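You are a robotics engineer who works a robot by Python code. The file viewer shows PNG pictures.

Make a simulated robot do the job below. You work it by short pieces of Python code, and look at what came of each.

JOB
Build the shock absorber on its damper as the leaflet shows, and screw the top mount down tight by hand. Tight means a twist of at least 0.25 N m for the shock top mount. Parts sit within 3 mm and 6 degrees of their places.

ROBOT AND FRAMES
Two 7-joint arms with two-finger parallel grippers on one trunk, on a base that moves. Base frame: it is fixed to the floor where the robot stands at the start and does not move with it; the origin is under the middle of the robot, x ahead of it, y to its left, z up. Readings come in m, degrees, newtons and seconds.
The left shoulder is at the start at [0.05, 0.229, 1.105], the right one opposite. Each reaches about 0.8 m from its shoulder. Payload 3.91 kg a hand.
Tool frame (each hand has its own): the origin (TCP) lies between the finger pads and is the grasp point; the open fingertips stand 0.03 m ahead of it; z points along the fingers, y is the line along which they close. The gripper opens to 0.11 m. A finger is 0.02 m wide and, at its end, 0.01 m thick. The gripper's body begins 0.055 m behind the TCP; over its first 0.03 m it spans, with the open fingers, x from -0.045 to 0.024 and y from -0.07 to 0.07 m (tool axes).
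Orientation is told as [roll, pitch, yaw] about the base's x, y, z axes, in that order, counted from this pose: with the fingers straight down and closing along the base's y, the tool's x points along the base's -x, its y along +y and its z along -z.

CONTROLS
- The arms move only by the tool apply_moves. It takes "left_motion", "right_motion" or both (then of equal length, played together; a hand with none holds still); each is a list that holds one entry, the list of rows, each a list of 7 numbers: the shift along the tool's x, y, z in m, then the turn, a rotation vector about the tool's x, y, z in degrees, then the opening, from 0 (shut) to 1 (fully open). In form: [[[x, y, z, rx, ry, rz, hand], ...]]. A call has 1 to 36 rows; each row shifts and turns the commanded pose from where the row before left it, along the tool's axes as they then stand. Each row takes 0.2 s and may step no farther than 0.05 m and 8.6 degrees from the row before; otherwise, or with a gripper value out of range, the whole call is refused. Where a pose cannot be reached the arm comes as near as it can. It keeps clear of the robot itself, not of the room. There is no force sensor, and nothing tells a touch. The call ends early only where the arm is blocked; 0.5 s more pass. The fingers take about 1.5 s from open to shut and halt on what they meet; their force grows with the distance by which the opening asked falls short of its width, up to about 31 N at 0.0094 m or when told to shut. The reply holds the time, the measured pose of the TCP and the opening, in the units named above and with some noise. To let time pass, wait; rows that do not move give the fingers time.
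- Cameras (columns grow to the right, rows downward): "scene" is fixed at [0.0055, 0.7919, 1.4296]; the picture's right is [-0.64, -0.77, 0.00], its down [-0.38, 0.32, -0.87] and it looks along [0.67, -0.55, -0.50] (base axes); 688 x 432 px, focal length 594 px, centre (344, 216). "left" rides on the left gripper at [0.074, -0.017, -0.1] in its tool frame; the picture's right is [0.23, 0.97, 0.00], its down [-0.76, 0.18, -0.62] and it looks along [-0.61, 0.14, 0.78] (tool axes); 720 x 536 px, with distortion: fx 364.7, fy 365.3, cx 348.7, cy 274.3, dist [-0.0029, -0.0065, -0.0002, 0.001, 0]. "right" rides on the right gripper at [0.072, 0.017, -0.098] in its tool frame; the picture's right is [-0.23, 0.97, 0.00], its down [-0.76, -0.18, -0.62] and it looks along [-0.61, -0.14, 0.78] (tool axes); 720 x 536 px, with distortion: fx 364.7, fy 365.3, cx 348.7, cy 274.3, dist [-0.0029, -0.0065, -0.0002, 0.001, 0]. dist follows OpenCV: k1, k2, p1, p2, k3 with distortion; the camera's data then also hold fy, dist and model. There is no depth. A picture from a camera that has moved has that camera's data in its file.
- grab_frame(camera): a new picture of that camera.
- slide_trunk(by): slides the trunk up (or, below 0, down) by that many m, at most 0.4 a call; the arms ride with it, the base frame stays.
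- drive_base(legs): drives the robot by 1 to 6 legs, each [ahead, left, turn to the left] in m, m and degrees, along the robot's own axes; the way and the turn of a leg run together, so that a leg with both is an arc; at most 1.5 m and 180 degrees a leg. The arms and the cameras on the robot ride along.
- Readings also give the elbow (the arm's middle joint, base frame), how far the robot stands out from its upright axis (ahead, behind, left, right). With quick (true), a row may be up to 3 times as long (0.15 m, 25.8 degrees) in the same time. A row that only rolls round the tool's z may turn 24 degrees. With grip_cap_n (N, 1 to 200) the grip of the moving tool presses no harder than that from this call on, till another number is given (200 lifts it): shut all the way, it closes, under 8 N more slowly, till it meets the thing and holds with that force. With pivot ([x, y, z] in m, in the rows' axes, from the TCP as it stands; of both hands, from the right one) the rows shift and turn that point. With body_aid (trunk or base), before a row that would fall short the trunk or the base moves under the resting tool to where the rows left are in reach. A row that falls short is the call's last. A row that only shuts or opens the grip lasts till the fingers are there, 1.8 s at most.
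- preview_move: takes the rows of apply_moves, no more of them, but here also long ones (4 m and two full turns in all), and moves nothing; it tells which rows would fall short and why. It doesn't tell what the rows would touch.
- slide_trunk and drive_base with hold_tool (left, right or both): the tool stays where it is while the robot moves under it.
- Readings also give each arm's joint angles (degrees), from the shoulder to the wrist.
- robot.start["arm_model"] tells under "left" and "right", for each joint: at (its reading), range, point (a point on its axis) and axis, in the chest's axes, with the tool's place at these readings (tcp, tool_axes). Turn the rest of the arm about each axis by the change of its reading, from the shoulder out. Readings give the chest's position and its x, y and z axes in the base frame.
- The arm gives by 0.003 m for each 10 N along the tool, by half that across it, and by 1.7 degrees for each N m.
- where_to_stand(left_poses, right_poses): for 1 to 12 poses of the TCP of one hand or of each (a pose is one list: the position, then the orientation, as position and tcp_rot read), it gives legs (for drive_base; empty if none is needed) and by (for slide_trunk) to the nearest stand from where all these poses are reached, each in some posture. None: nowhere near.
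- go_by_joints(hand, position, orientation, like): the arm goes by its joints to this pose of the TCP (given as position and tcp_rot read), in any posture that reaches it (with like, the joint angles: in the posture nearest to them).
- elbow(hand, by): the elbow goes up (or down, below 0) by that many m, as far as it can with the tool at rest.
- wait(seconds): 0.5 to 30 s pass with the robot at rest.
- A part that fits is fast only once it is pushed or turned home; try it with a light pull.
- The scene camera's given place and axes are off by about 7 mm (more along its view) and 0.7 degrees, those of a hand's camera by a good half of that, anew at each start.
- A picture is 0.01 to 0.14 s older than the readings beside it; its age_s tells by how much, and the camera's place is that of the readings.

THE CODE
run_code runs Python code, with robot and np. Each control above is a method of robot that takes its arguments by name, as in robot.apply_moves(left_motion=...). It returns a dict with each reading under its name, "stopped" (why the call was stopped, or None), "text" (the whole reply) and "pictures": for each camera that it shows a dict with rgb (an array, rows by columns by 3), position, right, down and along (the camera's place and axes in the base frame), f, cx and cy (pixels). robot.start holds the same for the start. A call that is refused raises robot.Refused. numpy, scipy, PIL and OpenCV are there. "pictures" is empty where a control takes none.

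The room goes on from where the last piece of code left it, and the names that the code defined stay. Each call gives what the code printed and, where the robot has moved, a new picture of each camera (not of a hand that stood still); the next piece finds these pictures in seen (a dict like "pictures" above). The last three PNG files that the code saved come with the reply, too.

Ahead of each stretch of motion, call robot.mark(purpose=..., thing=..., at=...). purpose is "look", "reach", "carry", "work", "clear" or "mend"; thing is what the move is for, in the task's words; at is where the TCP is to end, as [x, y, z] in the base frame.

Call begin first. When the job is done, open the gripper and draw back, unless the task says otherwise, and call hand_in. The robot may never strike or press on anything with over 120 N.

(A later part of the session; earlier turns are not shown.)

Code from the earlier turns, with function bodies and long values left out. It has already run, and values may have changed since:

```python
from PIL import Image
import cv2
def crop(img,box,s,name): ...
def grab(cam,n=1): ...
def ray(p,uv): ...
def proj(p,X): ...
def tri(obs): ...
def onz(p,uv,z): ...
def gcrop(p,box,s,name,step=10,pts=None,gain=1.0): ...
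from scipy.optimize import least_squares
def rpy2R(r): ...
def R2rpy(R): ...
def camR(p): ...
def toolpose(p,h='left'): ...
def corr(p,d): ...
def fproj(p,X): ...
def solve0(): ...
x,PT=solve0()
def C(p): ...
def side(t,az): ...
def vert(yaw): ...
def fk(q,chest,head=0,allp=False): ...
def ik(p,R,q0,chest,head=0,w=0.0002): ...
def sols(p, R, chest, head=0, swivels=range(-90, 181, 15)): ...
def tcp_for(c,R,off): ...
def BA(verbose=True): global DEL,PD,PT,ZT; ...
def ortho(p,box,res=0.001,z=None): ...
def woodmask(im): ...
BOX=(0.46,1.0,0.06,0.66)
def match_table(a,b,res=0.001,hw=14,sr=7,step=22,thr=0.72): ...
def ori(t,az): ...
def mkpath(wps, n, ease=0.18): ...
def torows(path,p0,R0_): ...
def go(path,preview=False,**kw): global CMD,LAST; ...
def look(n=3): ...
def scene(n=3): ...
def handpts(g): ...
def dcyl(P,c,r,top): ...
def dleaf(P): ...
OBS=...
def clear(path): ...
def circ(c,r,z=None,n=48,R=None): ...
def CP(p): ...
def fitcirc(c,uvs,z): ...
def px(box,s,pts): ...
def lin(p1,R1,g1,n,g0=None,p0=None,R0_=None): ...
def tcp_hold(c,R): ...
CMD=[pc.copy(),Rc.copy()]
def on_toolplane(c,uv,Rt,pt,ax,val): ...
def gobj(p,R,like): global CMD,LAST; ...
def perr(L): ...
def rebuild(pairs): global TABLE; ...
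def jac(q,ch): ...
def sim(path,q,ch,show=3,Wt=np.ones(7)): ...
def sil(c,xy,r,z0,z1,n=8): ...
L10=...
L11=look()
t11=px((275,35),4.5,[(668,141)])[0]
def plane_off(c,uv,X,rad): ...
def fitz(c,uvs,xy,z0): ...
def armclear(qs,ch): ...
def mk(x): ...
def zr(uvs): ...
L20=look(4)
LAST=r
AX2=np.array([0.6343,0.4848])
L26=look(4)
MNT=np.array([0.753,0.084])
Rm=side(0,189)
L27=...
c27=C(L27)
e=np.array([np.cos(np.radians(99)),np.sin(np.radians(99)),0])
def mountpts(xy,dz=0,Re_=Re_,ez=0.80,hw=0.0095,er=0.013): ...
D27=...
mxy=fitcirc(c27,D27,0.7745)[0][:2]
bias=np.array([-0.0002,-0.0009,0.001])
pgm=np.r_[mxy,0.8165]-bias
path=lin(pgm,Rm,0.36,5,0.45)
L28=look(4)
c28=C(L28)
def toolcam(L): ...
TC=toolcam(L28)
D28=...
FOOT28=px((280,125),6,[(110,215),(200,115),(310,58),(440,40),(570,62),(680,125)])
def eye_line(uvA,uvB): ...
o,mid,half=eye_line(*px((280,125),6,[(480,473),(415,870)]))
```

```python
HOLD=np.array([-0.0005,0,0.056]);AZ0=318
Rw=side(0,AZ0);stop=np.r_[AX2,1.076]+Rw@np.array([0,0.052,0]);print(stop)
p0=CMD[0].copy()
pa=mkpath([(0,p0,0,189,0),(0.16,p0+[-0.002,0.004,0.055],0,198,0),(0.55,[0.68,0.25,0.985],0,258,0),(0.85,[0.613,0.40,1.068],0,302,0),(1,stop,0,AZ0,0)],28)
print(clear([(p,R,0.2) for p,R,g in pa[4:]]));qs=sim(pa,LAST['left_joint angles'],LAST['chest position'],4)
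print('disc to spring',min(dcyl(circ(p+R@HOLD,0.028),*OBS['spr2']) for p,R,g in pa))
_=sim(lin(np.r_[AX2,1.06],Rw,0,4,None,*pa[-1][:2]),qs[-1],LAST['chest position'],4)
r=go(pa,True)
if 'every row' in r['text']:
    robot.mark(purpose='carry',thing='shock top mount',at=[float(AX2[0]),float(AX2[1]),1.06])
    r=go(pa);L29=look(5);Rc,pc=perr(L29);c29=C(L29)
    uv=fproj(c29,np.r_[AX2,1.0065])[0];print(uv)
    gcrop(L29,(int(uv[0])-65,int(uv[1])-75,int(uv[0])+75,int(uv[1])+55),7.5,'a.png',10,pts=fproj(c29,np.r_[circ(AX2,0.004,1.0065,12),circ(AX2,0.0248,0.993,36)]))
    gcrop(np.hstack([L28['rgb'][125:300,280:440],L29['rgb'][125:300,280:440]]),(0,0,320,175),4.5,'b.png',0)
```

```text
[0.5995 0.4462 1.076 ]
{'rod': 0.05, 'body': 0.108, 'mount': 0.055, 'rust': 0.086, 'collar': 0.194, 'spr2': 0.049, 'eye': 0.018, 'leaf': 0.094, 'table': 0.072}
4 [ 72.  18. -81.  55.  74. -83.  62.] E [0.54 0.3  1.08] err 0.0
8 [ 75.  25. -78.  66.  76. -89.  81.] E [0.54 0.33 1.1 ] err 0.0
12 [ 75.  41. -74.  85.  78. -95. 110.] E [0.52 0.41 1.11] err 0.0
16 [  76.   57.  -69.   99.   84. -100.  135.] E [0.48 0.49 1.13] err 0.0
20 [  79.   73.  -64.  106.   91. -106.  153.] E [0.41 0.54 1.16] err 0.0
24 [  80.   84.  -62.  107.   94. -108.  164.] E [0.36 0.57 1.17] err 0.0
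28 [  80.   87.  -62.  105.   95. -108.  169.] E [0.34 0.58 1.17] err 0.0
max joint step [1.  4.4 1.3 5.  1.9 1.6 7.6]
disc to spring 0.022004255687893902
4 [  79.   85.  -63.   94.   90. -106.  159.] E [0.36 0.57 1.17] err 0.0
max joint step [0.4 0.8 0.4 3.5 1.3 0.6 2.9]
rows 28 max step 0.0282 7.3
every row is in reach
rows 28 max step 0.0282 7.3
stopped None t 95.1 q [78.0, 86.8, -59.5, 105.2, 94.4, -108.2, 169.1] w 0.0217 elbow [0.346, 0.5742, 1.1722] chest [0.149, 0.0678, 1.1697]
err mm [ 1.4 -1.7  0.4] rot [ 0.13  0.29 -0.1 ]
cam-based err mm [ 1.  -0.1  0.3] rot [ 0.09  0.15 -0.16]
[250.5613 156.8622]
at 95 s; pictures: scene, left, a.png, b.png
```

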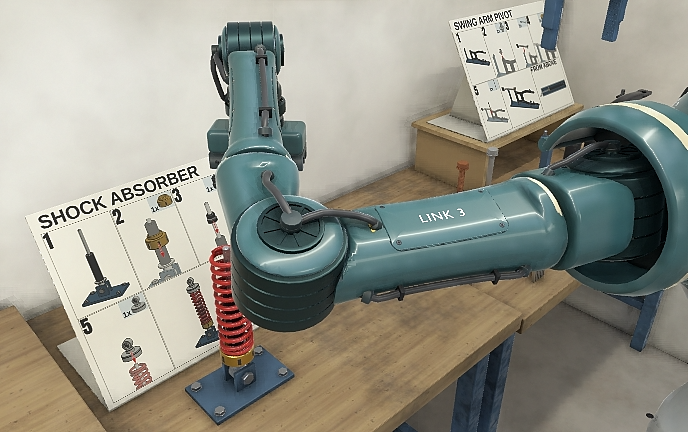

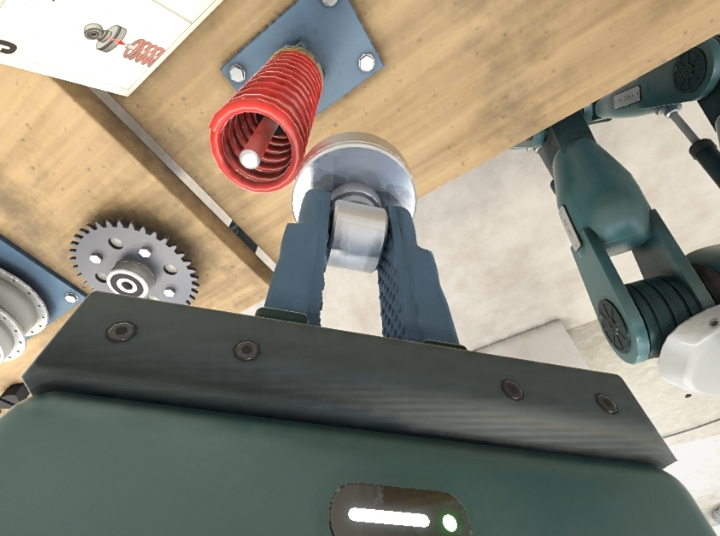

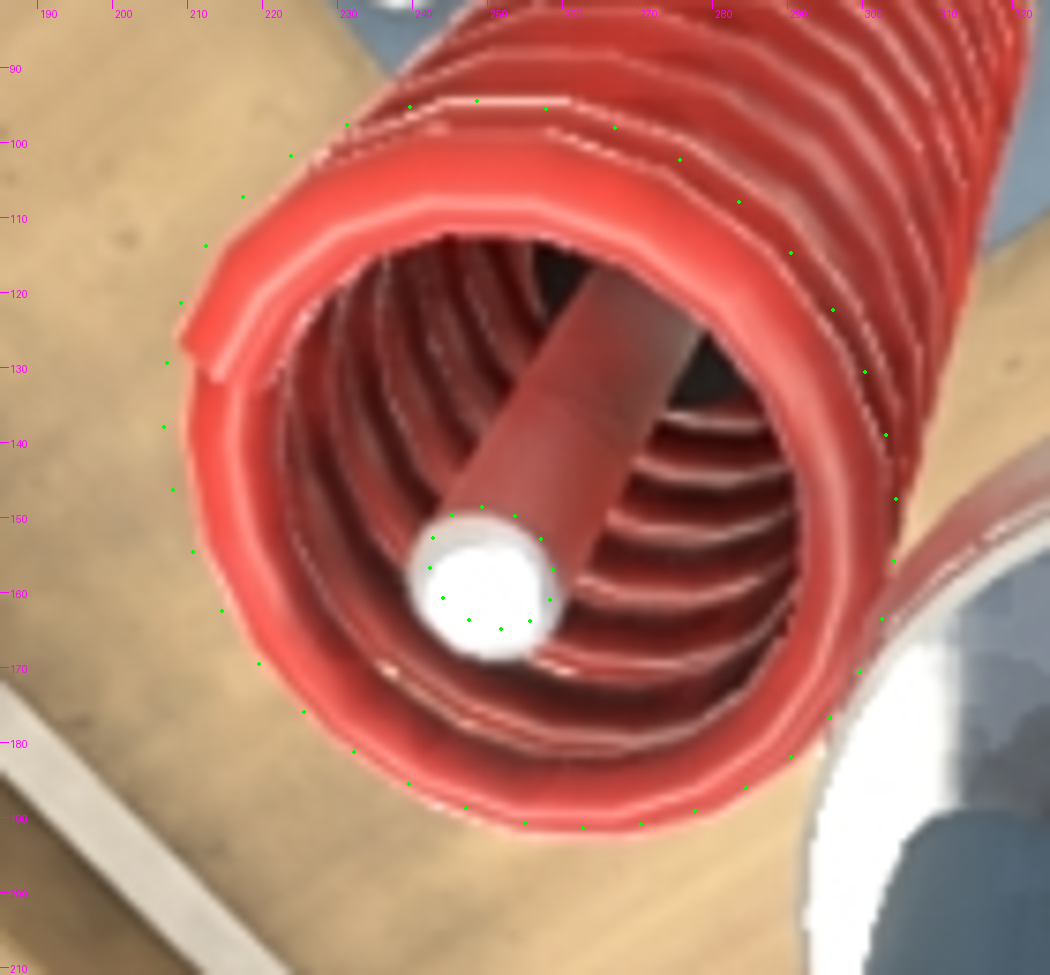

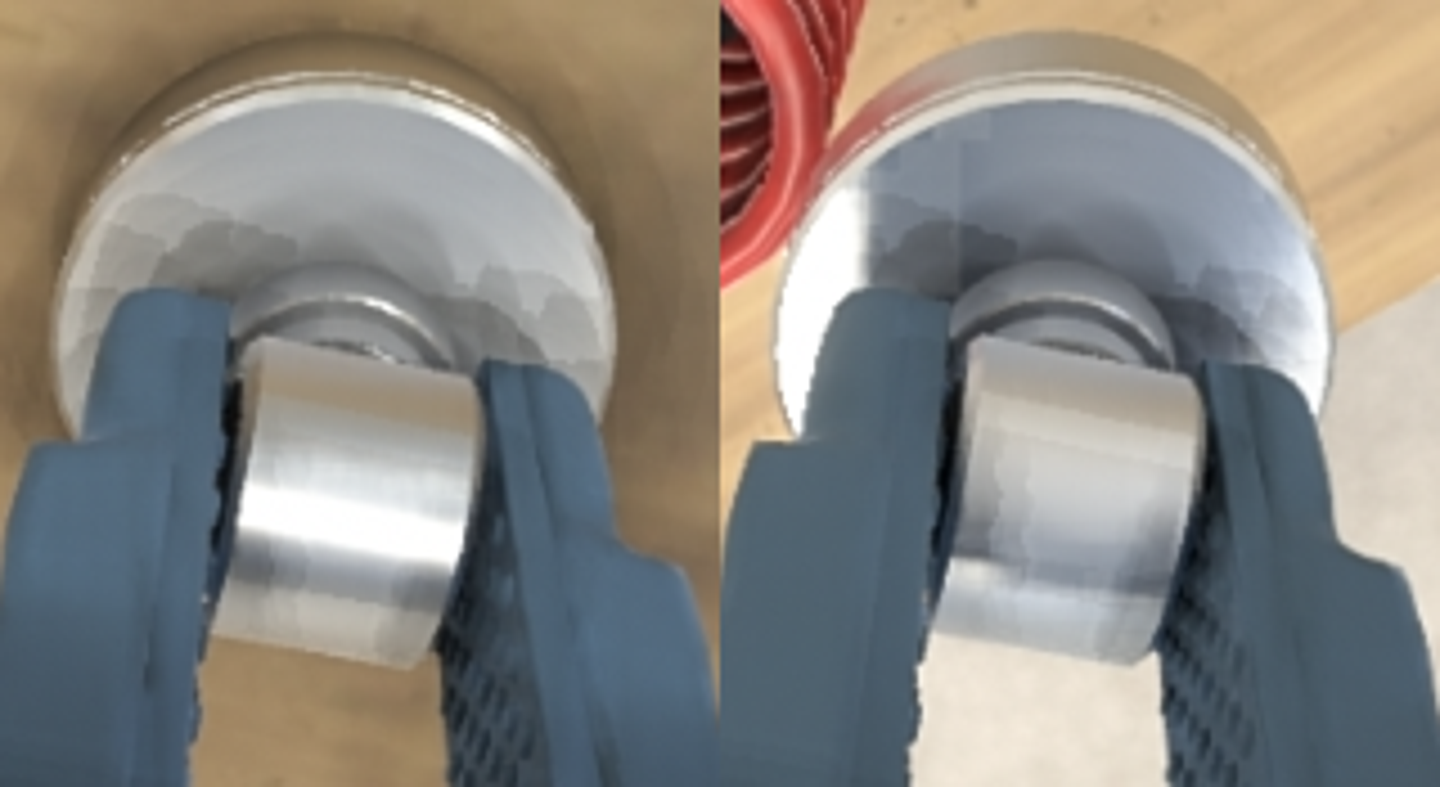

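```python
tp=px((185,81),7.5,[(484,595)])[0]
for z in(1.0055,1.0065,1.0075): print(z,onz(c29,tp,z))
print('with close views',tri([(c29,tp),(C(L10),px((275,165),6.5,[(614,254)])[0]),(C(L11),t11),(C(L26),(270+(1103-720)/4,165+361/4)),(C(L20),(300+(1318-720)/6,190+425/6))]))
gcrop(L29,(215,0,395,100),7,'a.png',10,pts=fproj(c29,np.array([PT[k] for k in('b_near_r','b_near_l','b_far_r','b_far_l')])))
gcrop(L29,(232,140,268,176),25,'b.png',5,gain=0.5)
for uv in px((185,81),7.5,[(520,385),(640,445)]): print(plane_off(c29,uv,onz(c29,tp,1.0065),0))
```

```text
1.0055 [0.633  0.4868 1.0055]
1.0065 [0.6332 0.4863 1.0065]
1.0075 [0.6334 0.4859 1.0075]
with close views (array([0.6342, 0.486 , 1.0072]), [0.9, 0.0, 0.4, 0.6, 0.9])
(np.float64(-0.004963255699784344), array([ 0.9309,  0.3652, -0.    ]))
(np.float64(0.0043765662138308), array([ 0.8849,  0.4657, -0.    ]))
at 95 s; pictures: a.png, b.png
```

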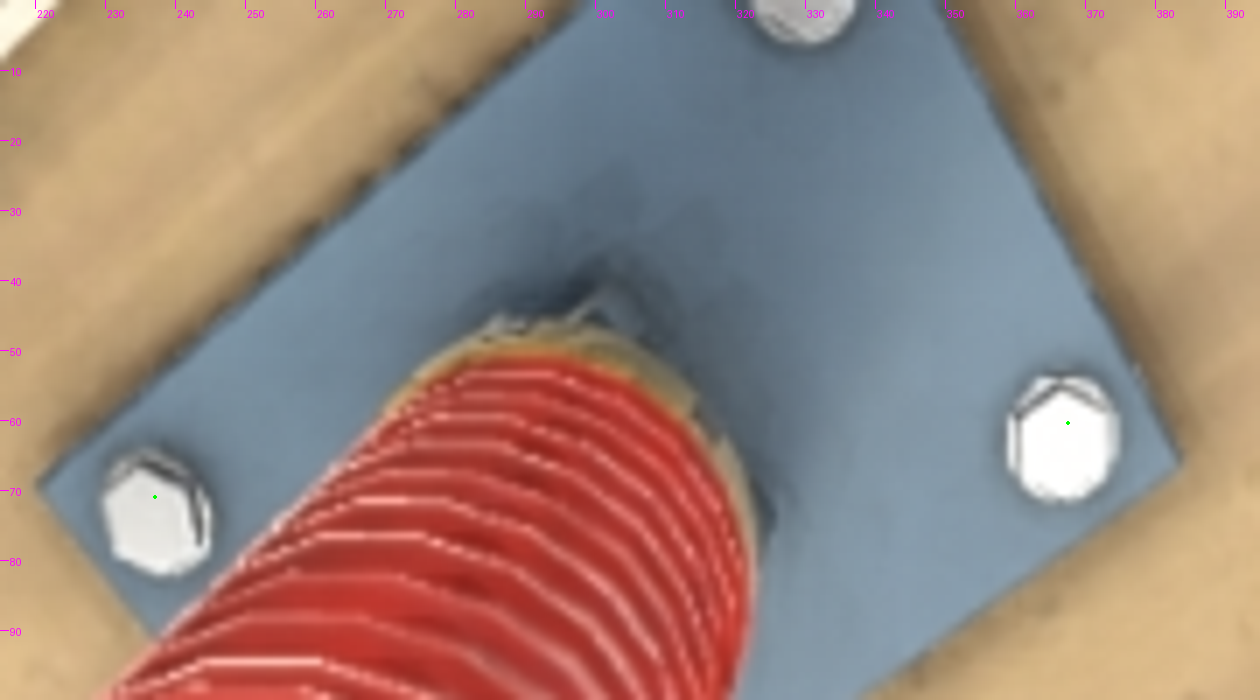

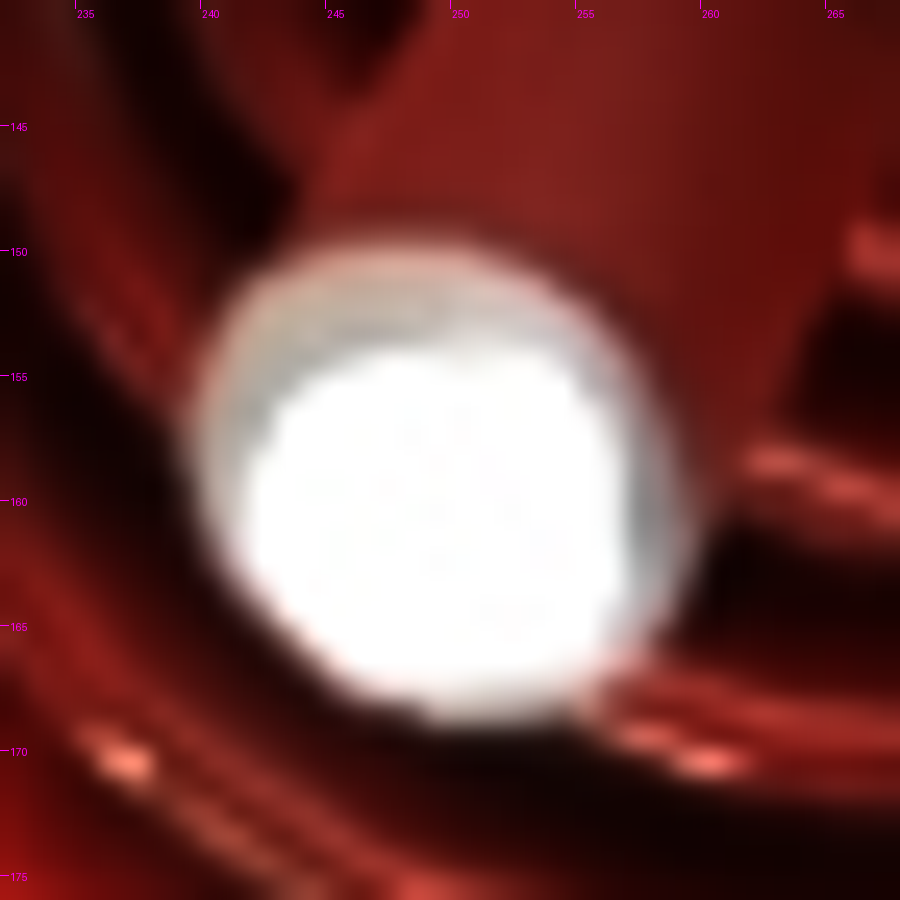

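```python
a0=PT['lf_corner2'];e1=PT['lf_corner']-a0;e2=PT['lf_top2']-a0
e1n=e1/np.linalg.norm(e1);e2n=e2-e1n*(e2@e1n);e2n/=np.linalg.norm(e2n)
def rect(L,u0,u1,v0,v1,res=0.00015):
    us=np.arange(u0,u1,res);vs=np.arange(v1,v0,-res)
    G=a0+us[None,:,None]*e1n+vs[:,None,None]*e2n
    m=(fproj(C(L),G.reshape(-1,3))-0.5).astype(np.float32).reshape(len(vs),len(us),2)
    return cv2.remap(L['rgb'],m[...,0],m[...,1],cv2.INTER_CUBIC)
Image.fromarray(np.hstack([rect(L26,0.16,0.25,0.0,0.15),rect(L11,0.17,0.24,0.0,0.15),rect(L11,0.04,0.11,0.0,0.15)])).save('a.png')
```

```text
at 95 s; pictures: a.png
```

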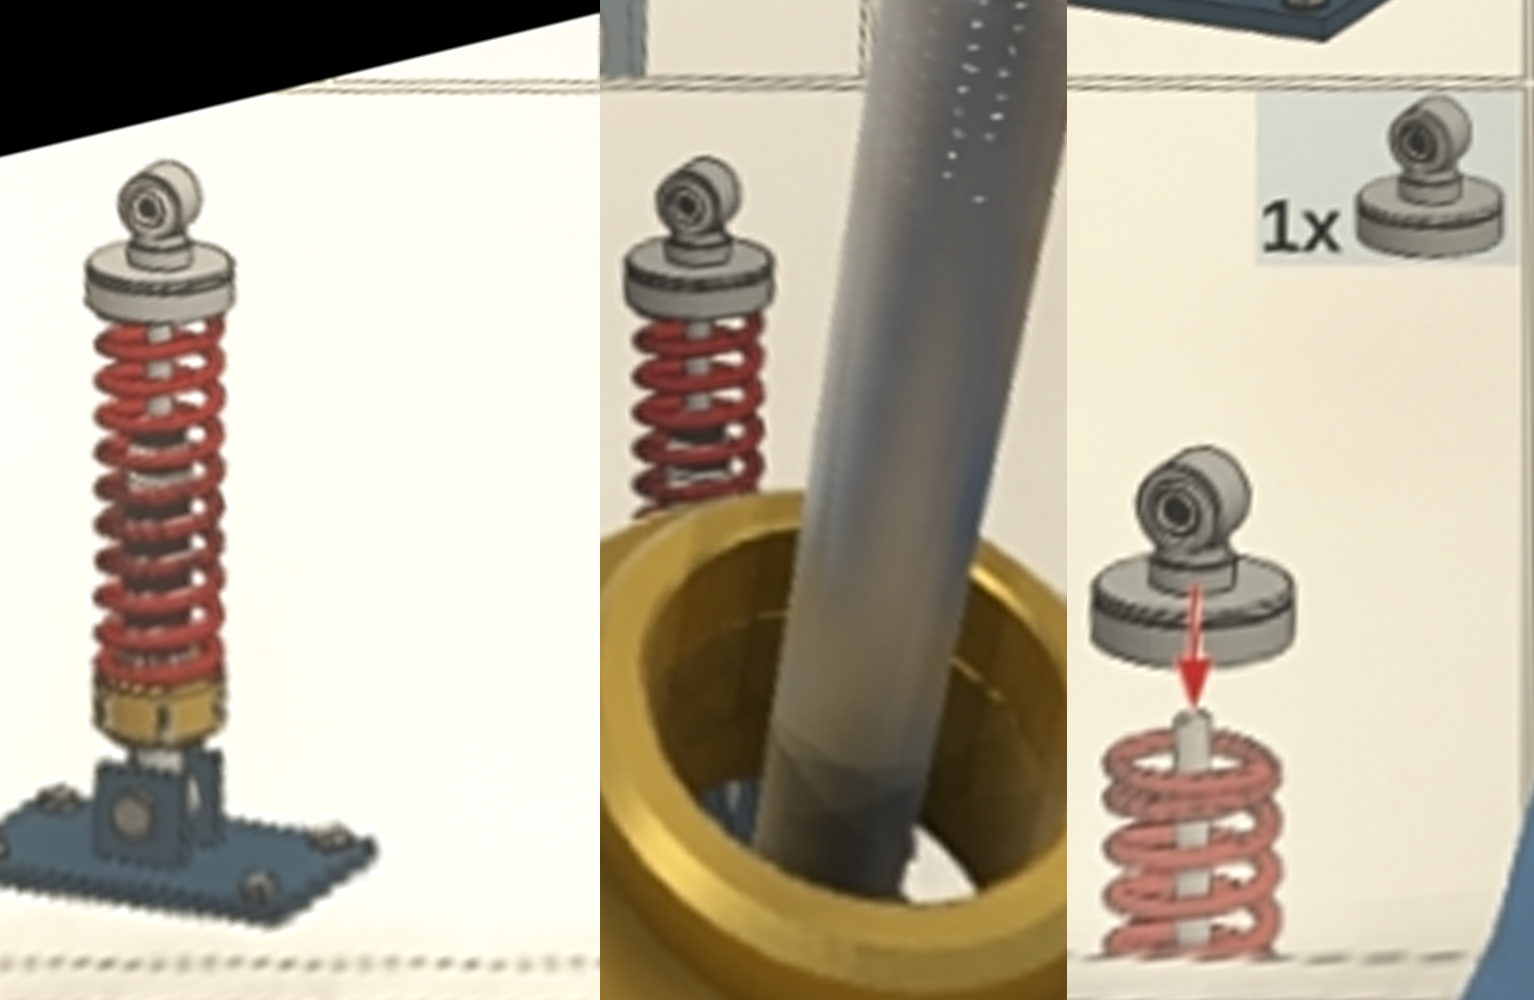

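```python
tipw=onz(c29,tp,1.007);cen=pc+Rc@HOLD;off=tipw-cen;off[2]=0;print(off)
p0=CMD[0].copy();pa_=p0+off
path=mkpath([(0,p0,0,AZ0,0),(0.68,np.r_[pa_[:2],1.073],0,AZ0,0),(1,np.r_[pa_[:2],1.0565],0,AZ0,0)],10)
print([((p-pa_)[:2]*1000).round(1).tolist()+[round(p[2],4)] for p,R,g in path])
r=go(path);L30=look(5);Rc,pc=perr(L30);c30=C(L30);cen=pc+Rc@HOLD;print(cen);S30=scene(4)
gcrop(L30,(280,20,440,230),5,'a.png',10,pts=fproj(c30,np.r_[sil(c30,cen[:2],0.0248,0.84,0.98,12),circ(cen,0.025,0.82,36)]))
gcrop(S30,(190,200,270,300),10,'b.png',10)
```

```text
[0.0333 0.0396 0.    ]
[[-29.4, -34.9, np.float64(1.076)], [-21.3, -25.3, np.float64(1.0758)], [-13.7, -16.2, np.float64(1.0755)], [-7.4, -8.8, np.float64(1.0751)], [-2.9, -3.4, np.float64(1.0744)], [-0.4, -0.5, np.float64(1.0736)], [0.0, 0.0, np.float64(1.072)], [0.0, 0.0, np.float64(1.0668)], [0.0, 0.0, np.float64(1.0598)], [0.0, 0.0, np.float64(1.0565)]]
rows 10 max step 0.0125 0.0
stopped None t 97.4 q [75.5, 84.6, -60.2, 94.1, 89.7, -105.7, 159.3] w 0.0217 elbow [0.3579, 0.5728, 1.1678] chest [0.149, 0.0678, 1.1697]
err mm [ 1.9 -1.9  0.8] rot [ 0.13  0.29 -0.2 ]
cam-based err mm [ 2.  -1.3  1.8] rot [ 0.2   0.22 -0.23]
[0.6342 0.485  1.0023]
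at 97 s; pictures: scene, left, a.png, b.png
```

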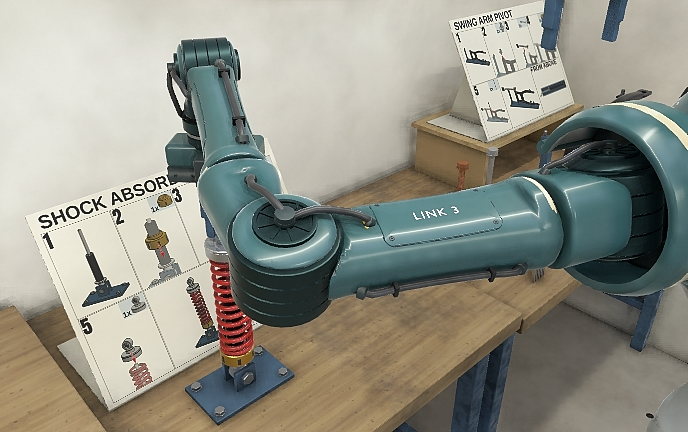

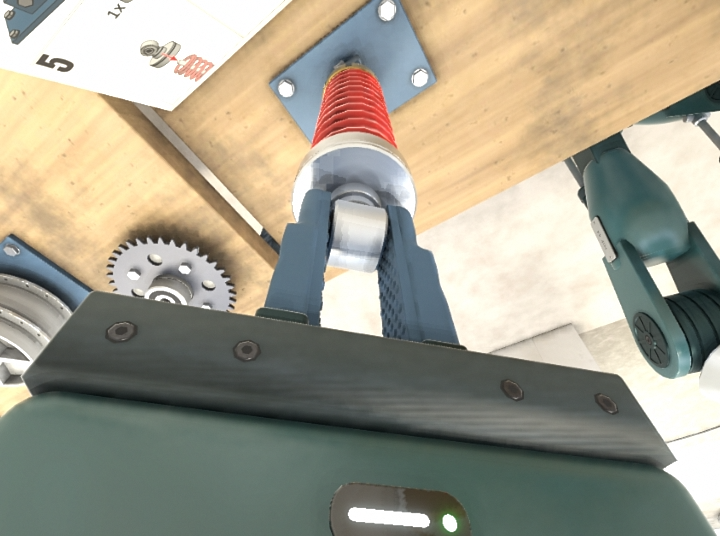

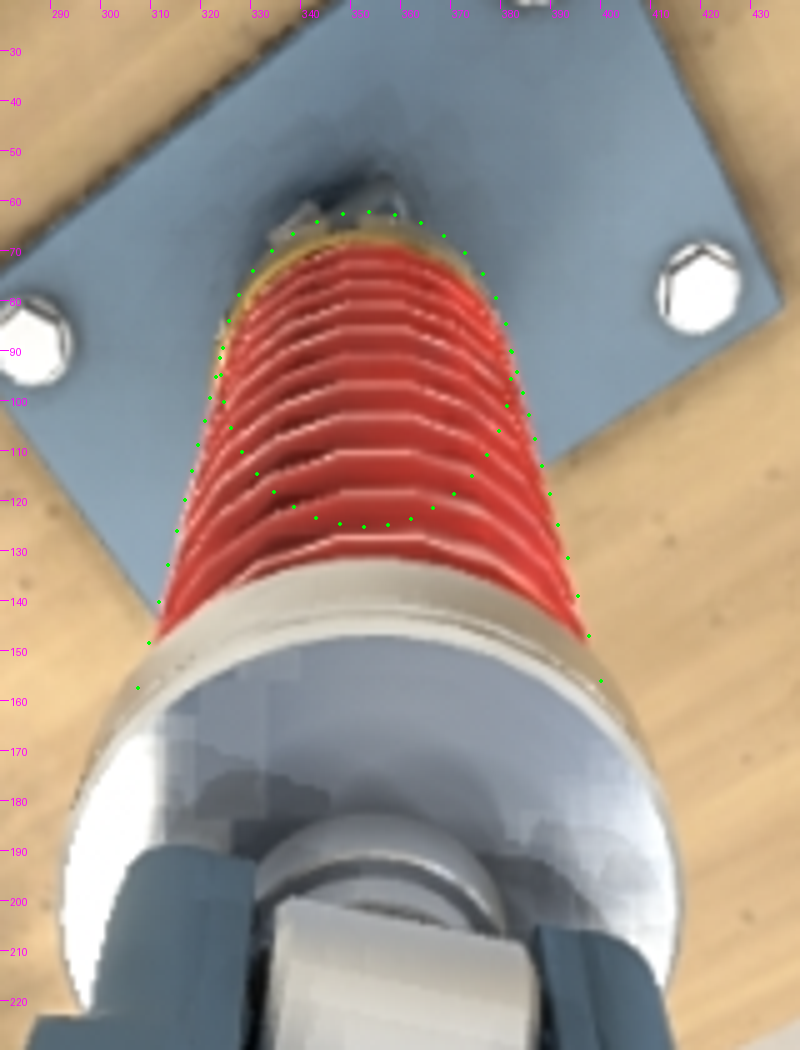

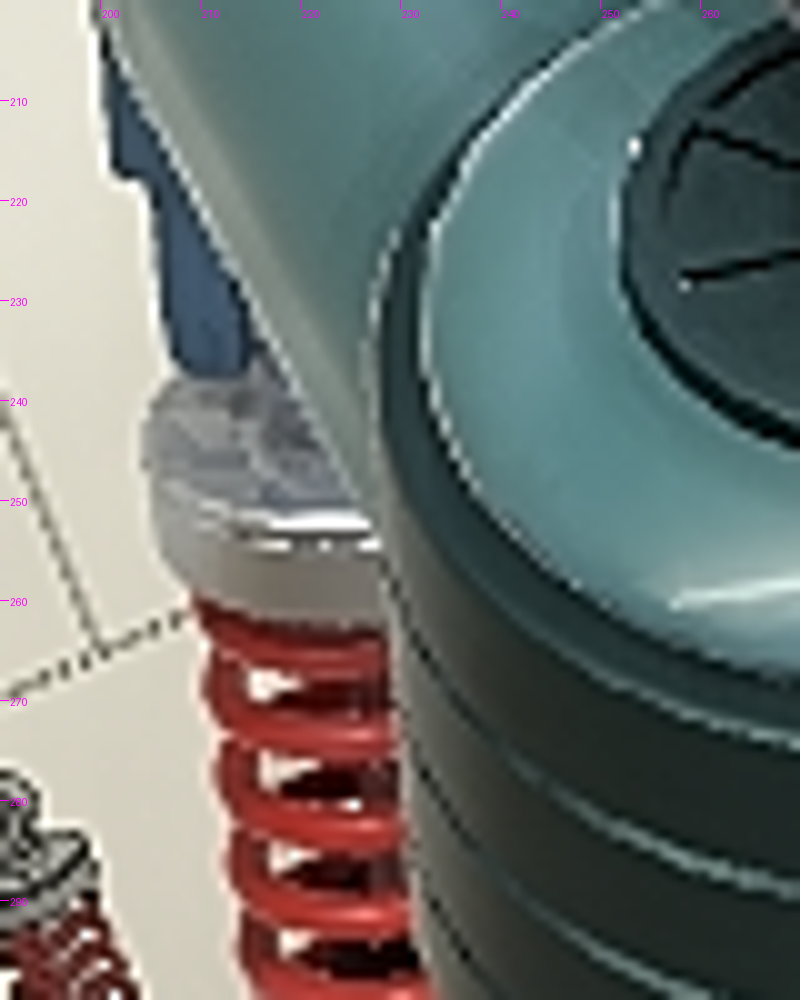

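```python
ZT=0.7595
def relpose(La,ca,Lb,box=(0.44,0.76,0.30,0.66),verbose=True):
    # pose of camera b, given camera a, from bench texture
    global BOX
    old=BOX;BOX=box
    m=match_table(La,Lb,res=0.0007,hw=16,sr=9,step=14,thr=0.7);BOX=old
    X=np.array([onz(ca,o[0][1],ZT) for o in m]);uv=np.array([o[1][1] for o in m]);cb=C(Lb)
    s=least_squares(lambda d:np.r_[(fproj(corr(cb,d),X)-uv).ravel()/0.2,d[:3]/0.003,d[3:]/0.004],np.zeros(6),loss='soft_l1',x_scale=0.001)
    sd=np.sqrt(np.diag(np.linalg.inv(s.jac.T@s.jac)))
    if verbose: print('n',len(m),'rms px',np.sqrt(np.mean(s.fun[:-6]**2))*0.2,'d',(s.x*1000).round(2),'sd',(sd*1000).round(2))
    return corr(cb,s.x)
def tool_from(c):
    Rm_,tm_=camR(TC),TC['position'];R=camR(c)@Rm_.T;return R,c['position']-R@tm_
c30r=relpose(L29,c29,L30);Rr,pr=tool_from(c30r);print(pr+Rr@HOLD,'tip',tipw,'axis',Rr[:,2])
```

```text
n 143 rms px 0.045783504549320016 d [-0.62  0.7   1.28  1.48  1.77 -1.14] sd [0.37 0.53 0.26 1.39 0.74 0.38]
[0.6334 0.4859 1.0016] tip [0.6333 0.4861 1.007 ] axis [-0.0028  0.0021 -1.    ]
at 97 s; pictures: none, as the robot has not moved
```

```python
p1=CMD[0]+[0,0,-0.008]
r=go(lin(p1,Rw,0,5));L31=look(5);perr(L31);S31=scene(4)
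c31r=relpose(L30,c30r,L31);Rr,pr=tool_from(c31r);print('mount foot',pr+Rr@HOLD,'axis',Rr[:,2])
gcrop(np.hstack([L30['rgb'][100:300,280:440],L31['rgb'][100:300,280:440]]),(0,0,320,200),4.5,'a.png',0)
gcrop(np.hstack([S30['rgb'][215:295,195:245],S31['rgb'][215:295,195:245]]),(0,0,100,80),11,'b.png',0)
```

```text
rows 5 max step 0.002 0.0
stopped None t 98.7 q [74.5, 85.0, -60.7, 94.4, 89.7, -104.1, 159.1] w 0.0217 elbow [0.357, 0.5707, 1.1678] chest [0.1489, 0.0678, 1.1697]
err mm [ 0.6 -0.5  0.7] rot [ 0.06  0.22 -0.2 ]
cam-based err mm [ 2.2 -0.4  1.8] rot [ 0.11  0.16 -0.2 ]
n 210 rms px 0.046788541555398036 d [-0.05  0.39  1.27  0.52  0.81 -0.98] sd [0.28 0.38 0.17 0.98 0.58 0.27]
mount foot [0.6336 0.4863 0.9935] axis [-0.0024  0.0017 -1.    ]
at 99 s; pictures: scene, left, a.png, b.png
```

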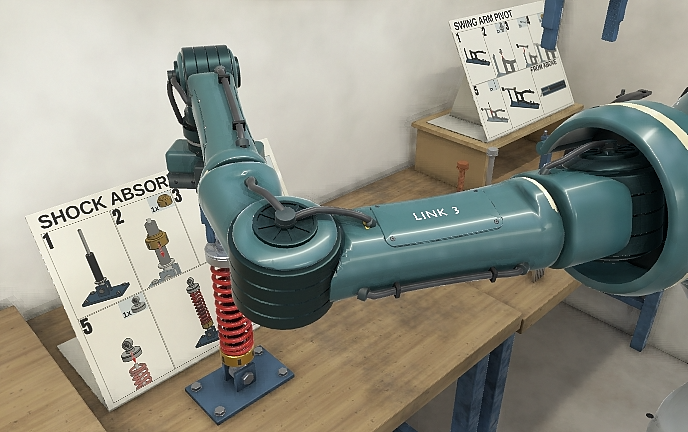

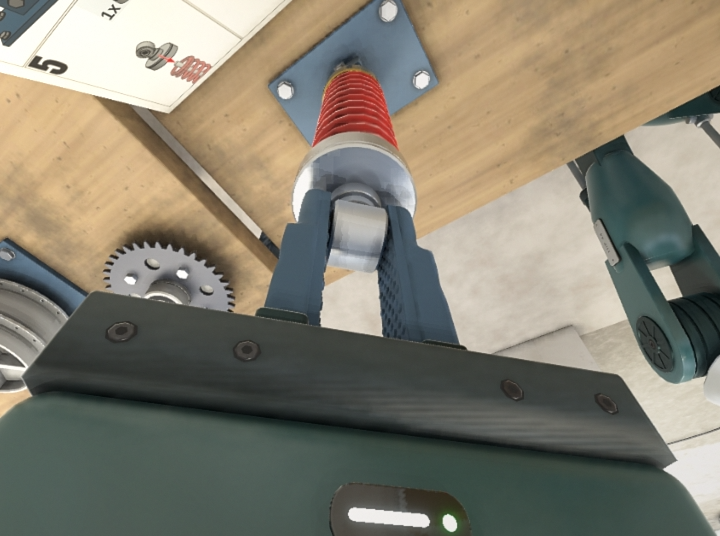

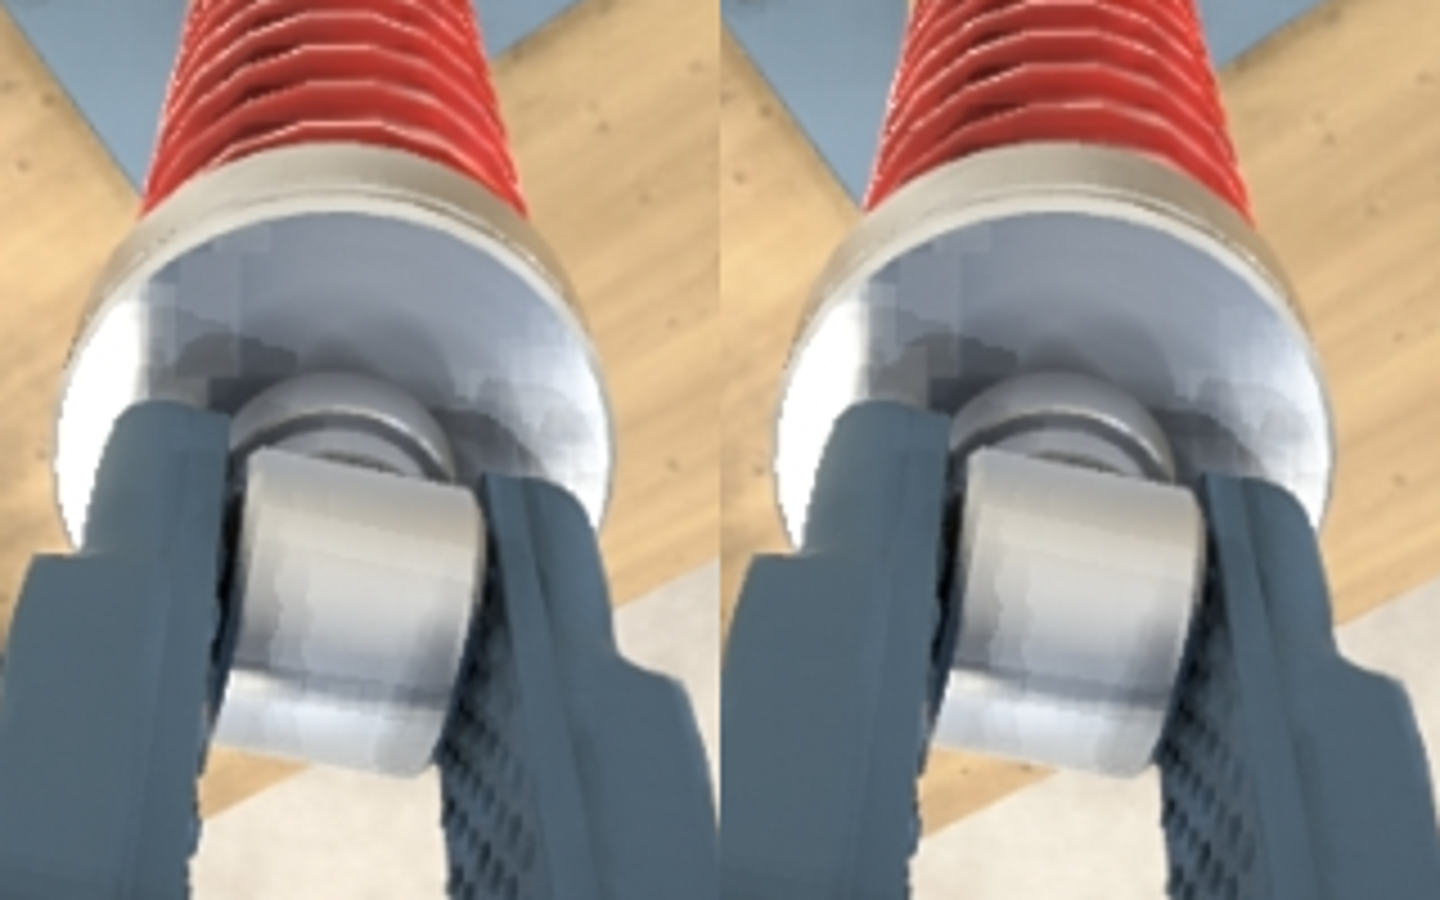

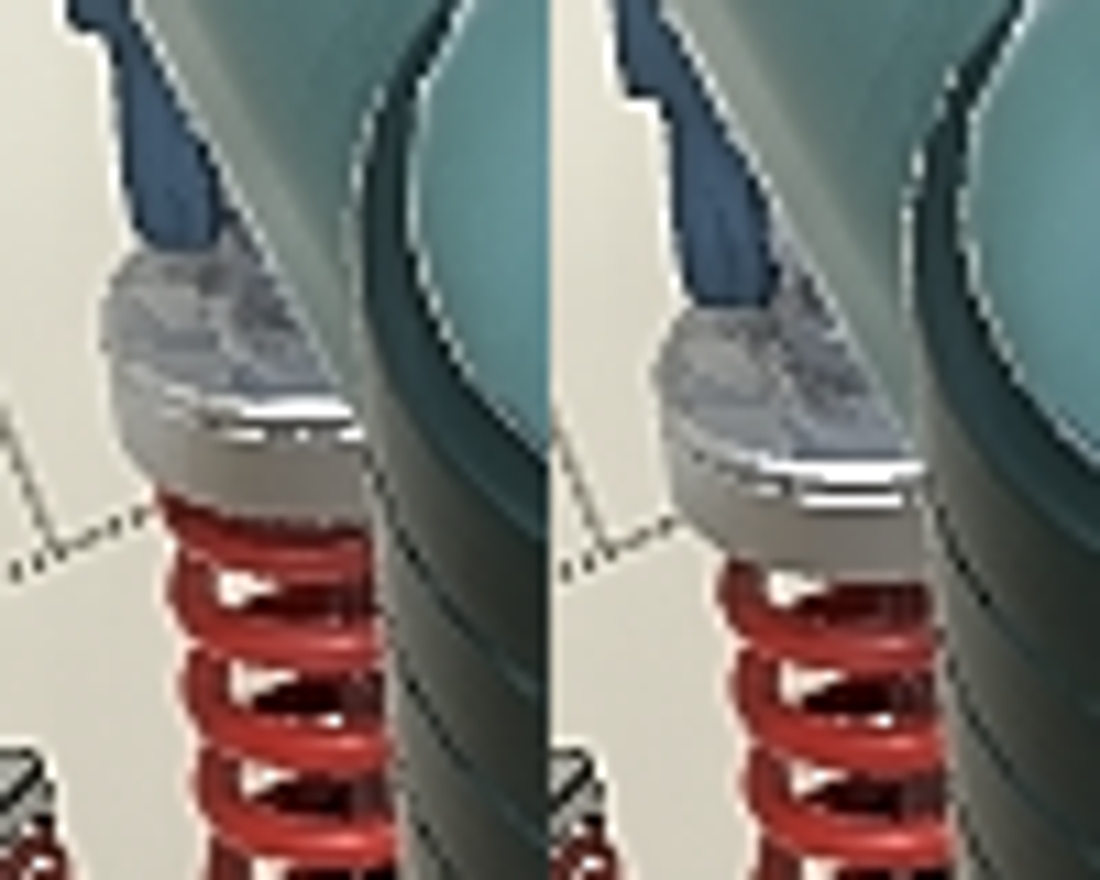

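```python
p1=CMD[0]+[0,0,-0.004]
r=go(lin(p1,Rw,0,3));L32=look(5);perr(L32);S32=scene(4)
c32r=relpose(L31,c31r,L32);Rr,pr=tool_from(c32r);print('mount foot',pr+Rr@HOLD,'axis',Rr[:,2])
gcrop(np.hstack([L31['rgb'][100:300,280:440],L32['rgb'][100:300,280:440]]),(0,0,320,200),4.5,'a.png',0)
gcrop(np.hstack([S31['rgb'][215:295,195:245],S32['rgb'][215:295,195:245]]),(0,0,100,80),11,'b.png',0)
```

```text
rows 3 max step 0.0016 0.0
stopped None t 99.3 q [74.3, 85.2, -60.8, 94.5, 89.7, -103.8, 159.1] w 0.0217 elbow [0.3536, 0.571, 1.1673] chest [0.1491, 0.0675, 1.1698]
err mm [ 1.4 -1.4  3.5] rot [ 0.06  0.22 -0.2 ]
cam-based err mm [ 1.1 -1.   2.9] rot [ 0.14  0.06 -0.2 ]
n 208 rms px 0.04222669369427355 d [-1.39  0.35 -0.1  -0.73  1.72 -0.65] sd [0.27 0.37 0.16 0.95 0.56 0.26]
mount foot [0.6338 0.4864 0.9918] axis [-0.0022  0.0021 -1.    ]
at 99 s; pictures: scene, a.png, b.png
```

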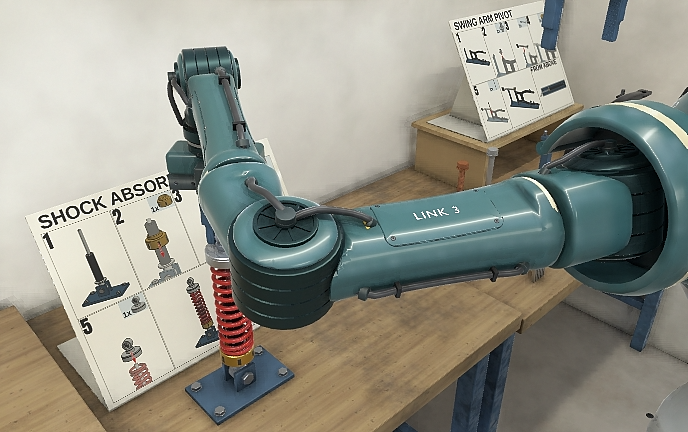

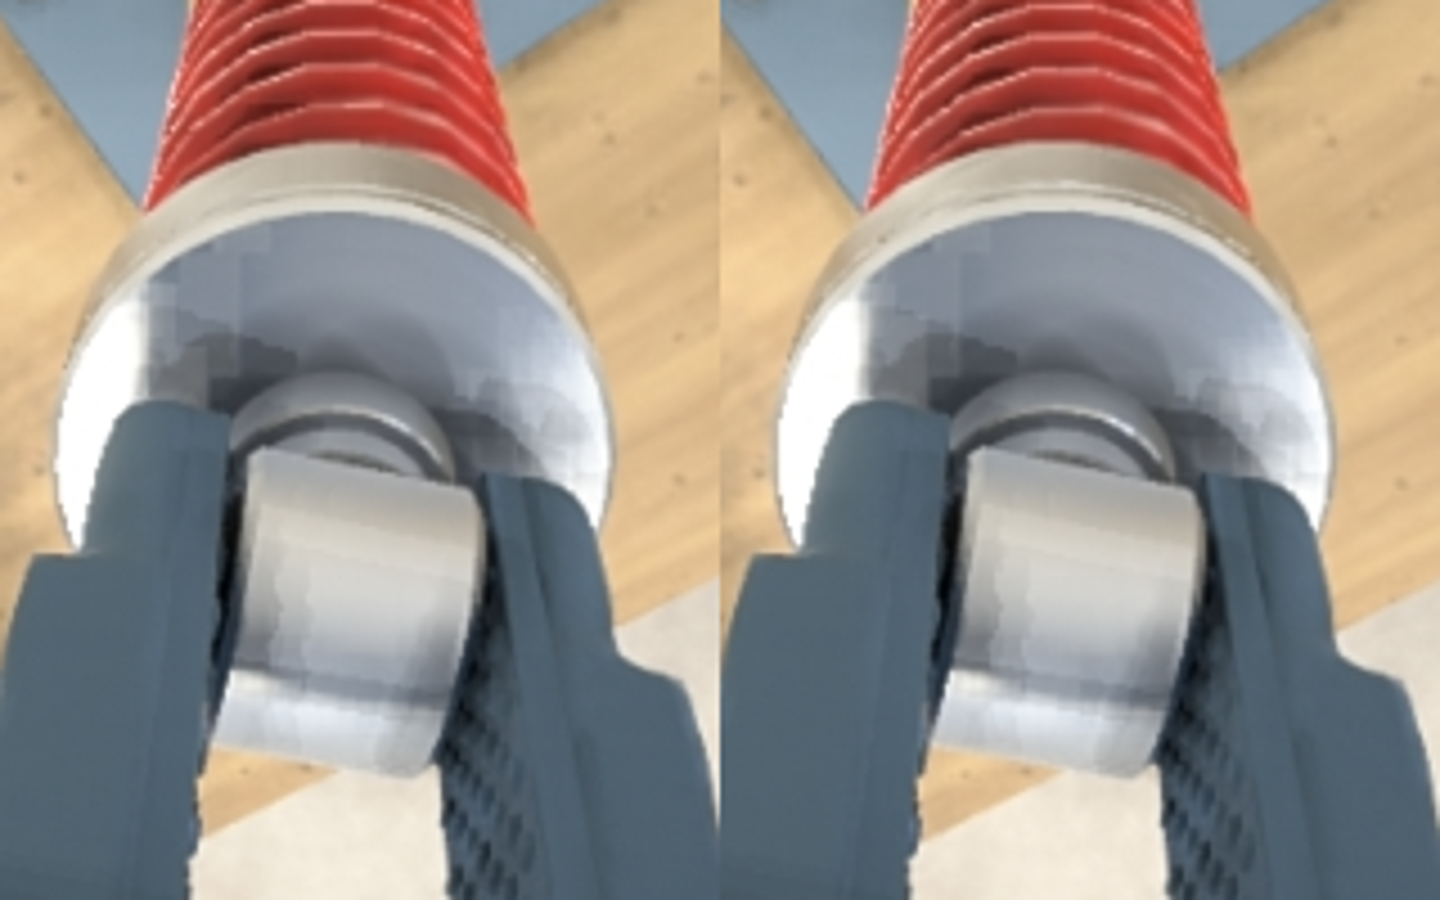

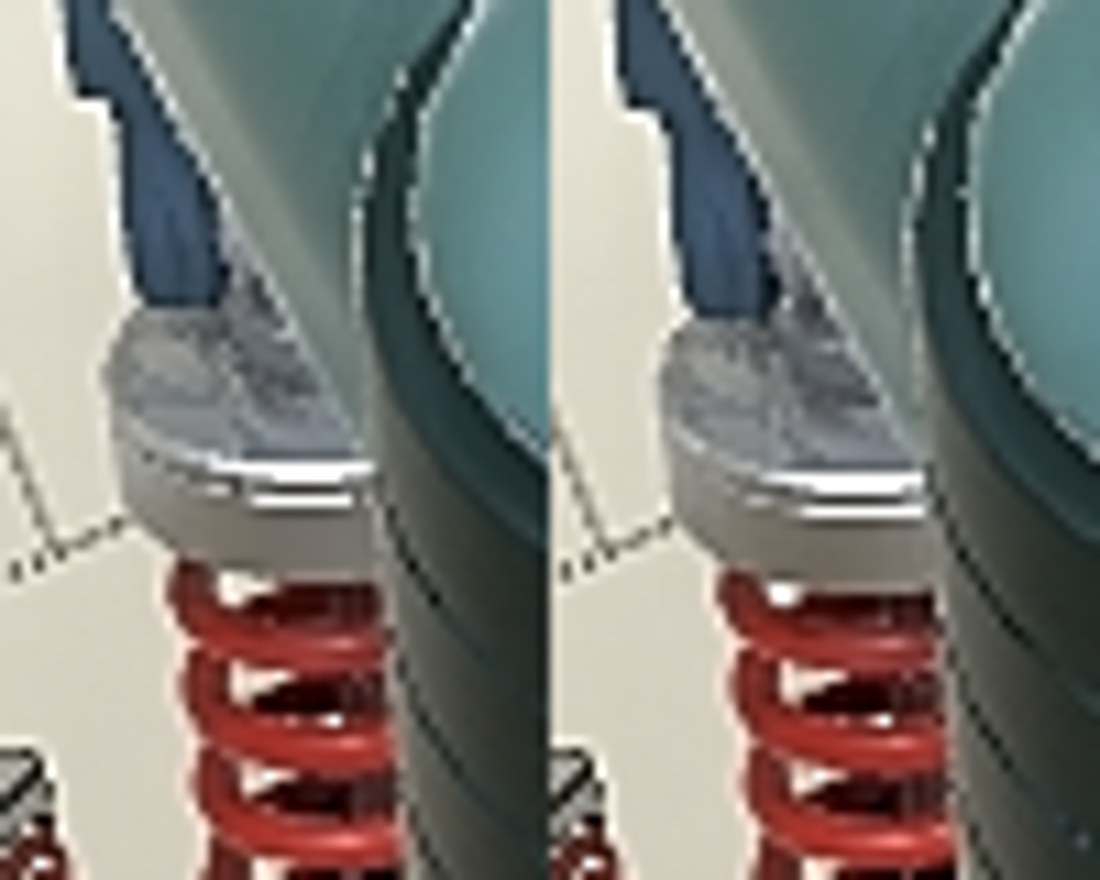

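```python
AZ=AZ0
def roll(da,g=0.0,step=18):
    global AZ
    n=max(2,int(np.ceil(abs(da)/step))+1);w=np.ones(n);w[0]=w[-1]=0.5;u=np.cumsum(w)/w.sum()
    out=[(CMD[0].copy(),side(0,AZ+da*k),g) for k in u];AZ+=da;return out
def clean(rows): return [[0.0 if abs(v)<1e-9 else v for v in r] for r in rows]
_torows=torows
def torows(path,p0,R0_): return clean(_torows(path,p0,R0_))
def discpos(S):
    # sub-pixel row of the skirt's lower edge in the fixed scene picture
    g=S['rgb'].astype(float);return None
def report(tag):
    L=look(4);Rc,pc=perr(L);S=scene(5)
    print(tag,'az',AZ,'cmd z',CMD[0][2].round(4),'read z',LAST['left_position'][2],'cam z',pc[2].round(4))
    return L,S
robot.mark(purpose='work',thing='shock top mount',at=[float(AX2[0]),float(AX2[1]),1.043])
r=go(roll(-160));L33,S33=report('stroke 1a')
gcrop(np.hstack([L32['rgb'][100:300,280:440],L33['rgb'][100:300,280:440]]),(0,0,320,200),4.5,'a.png',0)
gcrop(np.hstack([S32['rgb'][215:295,195:245],S33['rgb'][215:295,195:245]]),(0,0,100,80),11,'b.png',0)
```

```text
rows 10 max step 0.0 17.8
stopped None t 101.7 q [69.0, 85.1, -55.2, 94.8, 89.3, -103.7, -0.7] w 0.0217 elbow [0.3564, 0.5729, 1.1683] chest [0.1489, 0.0678, 1.1697]
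err mm [ 2.  -1.   2.4] rot [-0.11 -0.28 -0.1 ]
cam-based err mm [1.3 0.5 3.3] rot [-0.03 -0.12 -0.12]
stroke 1a az 158 cmd z 1.0445 read z 1.0469 cam z 1.0478
at 102 s; pictures: scene, left, a.png, b.png
```

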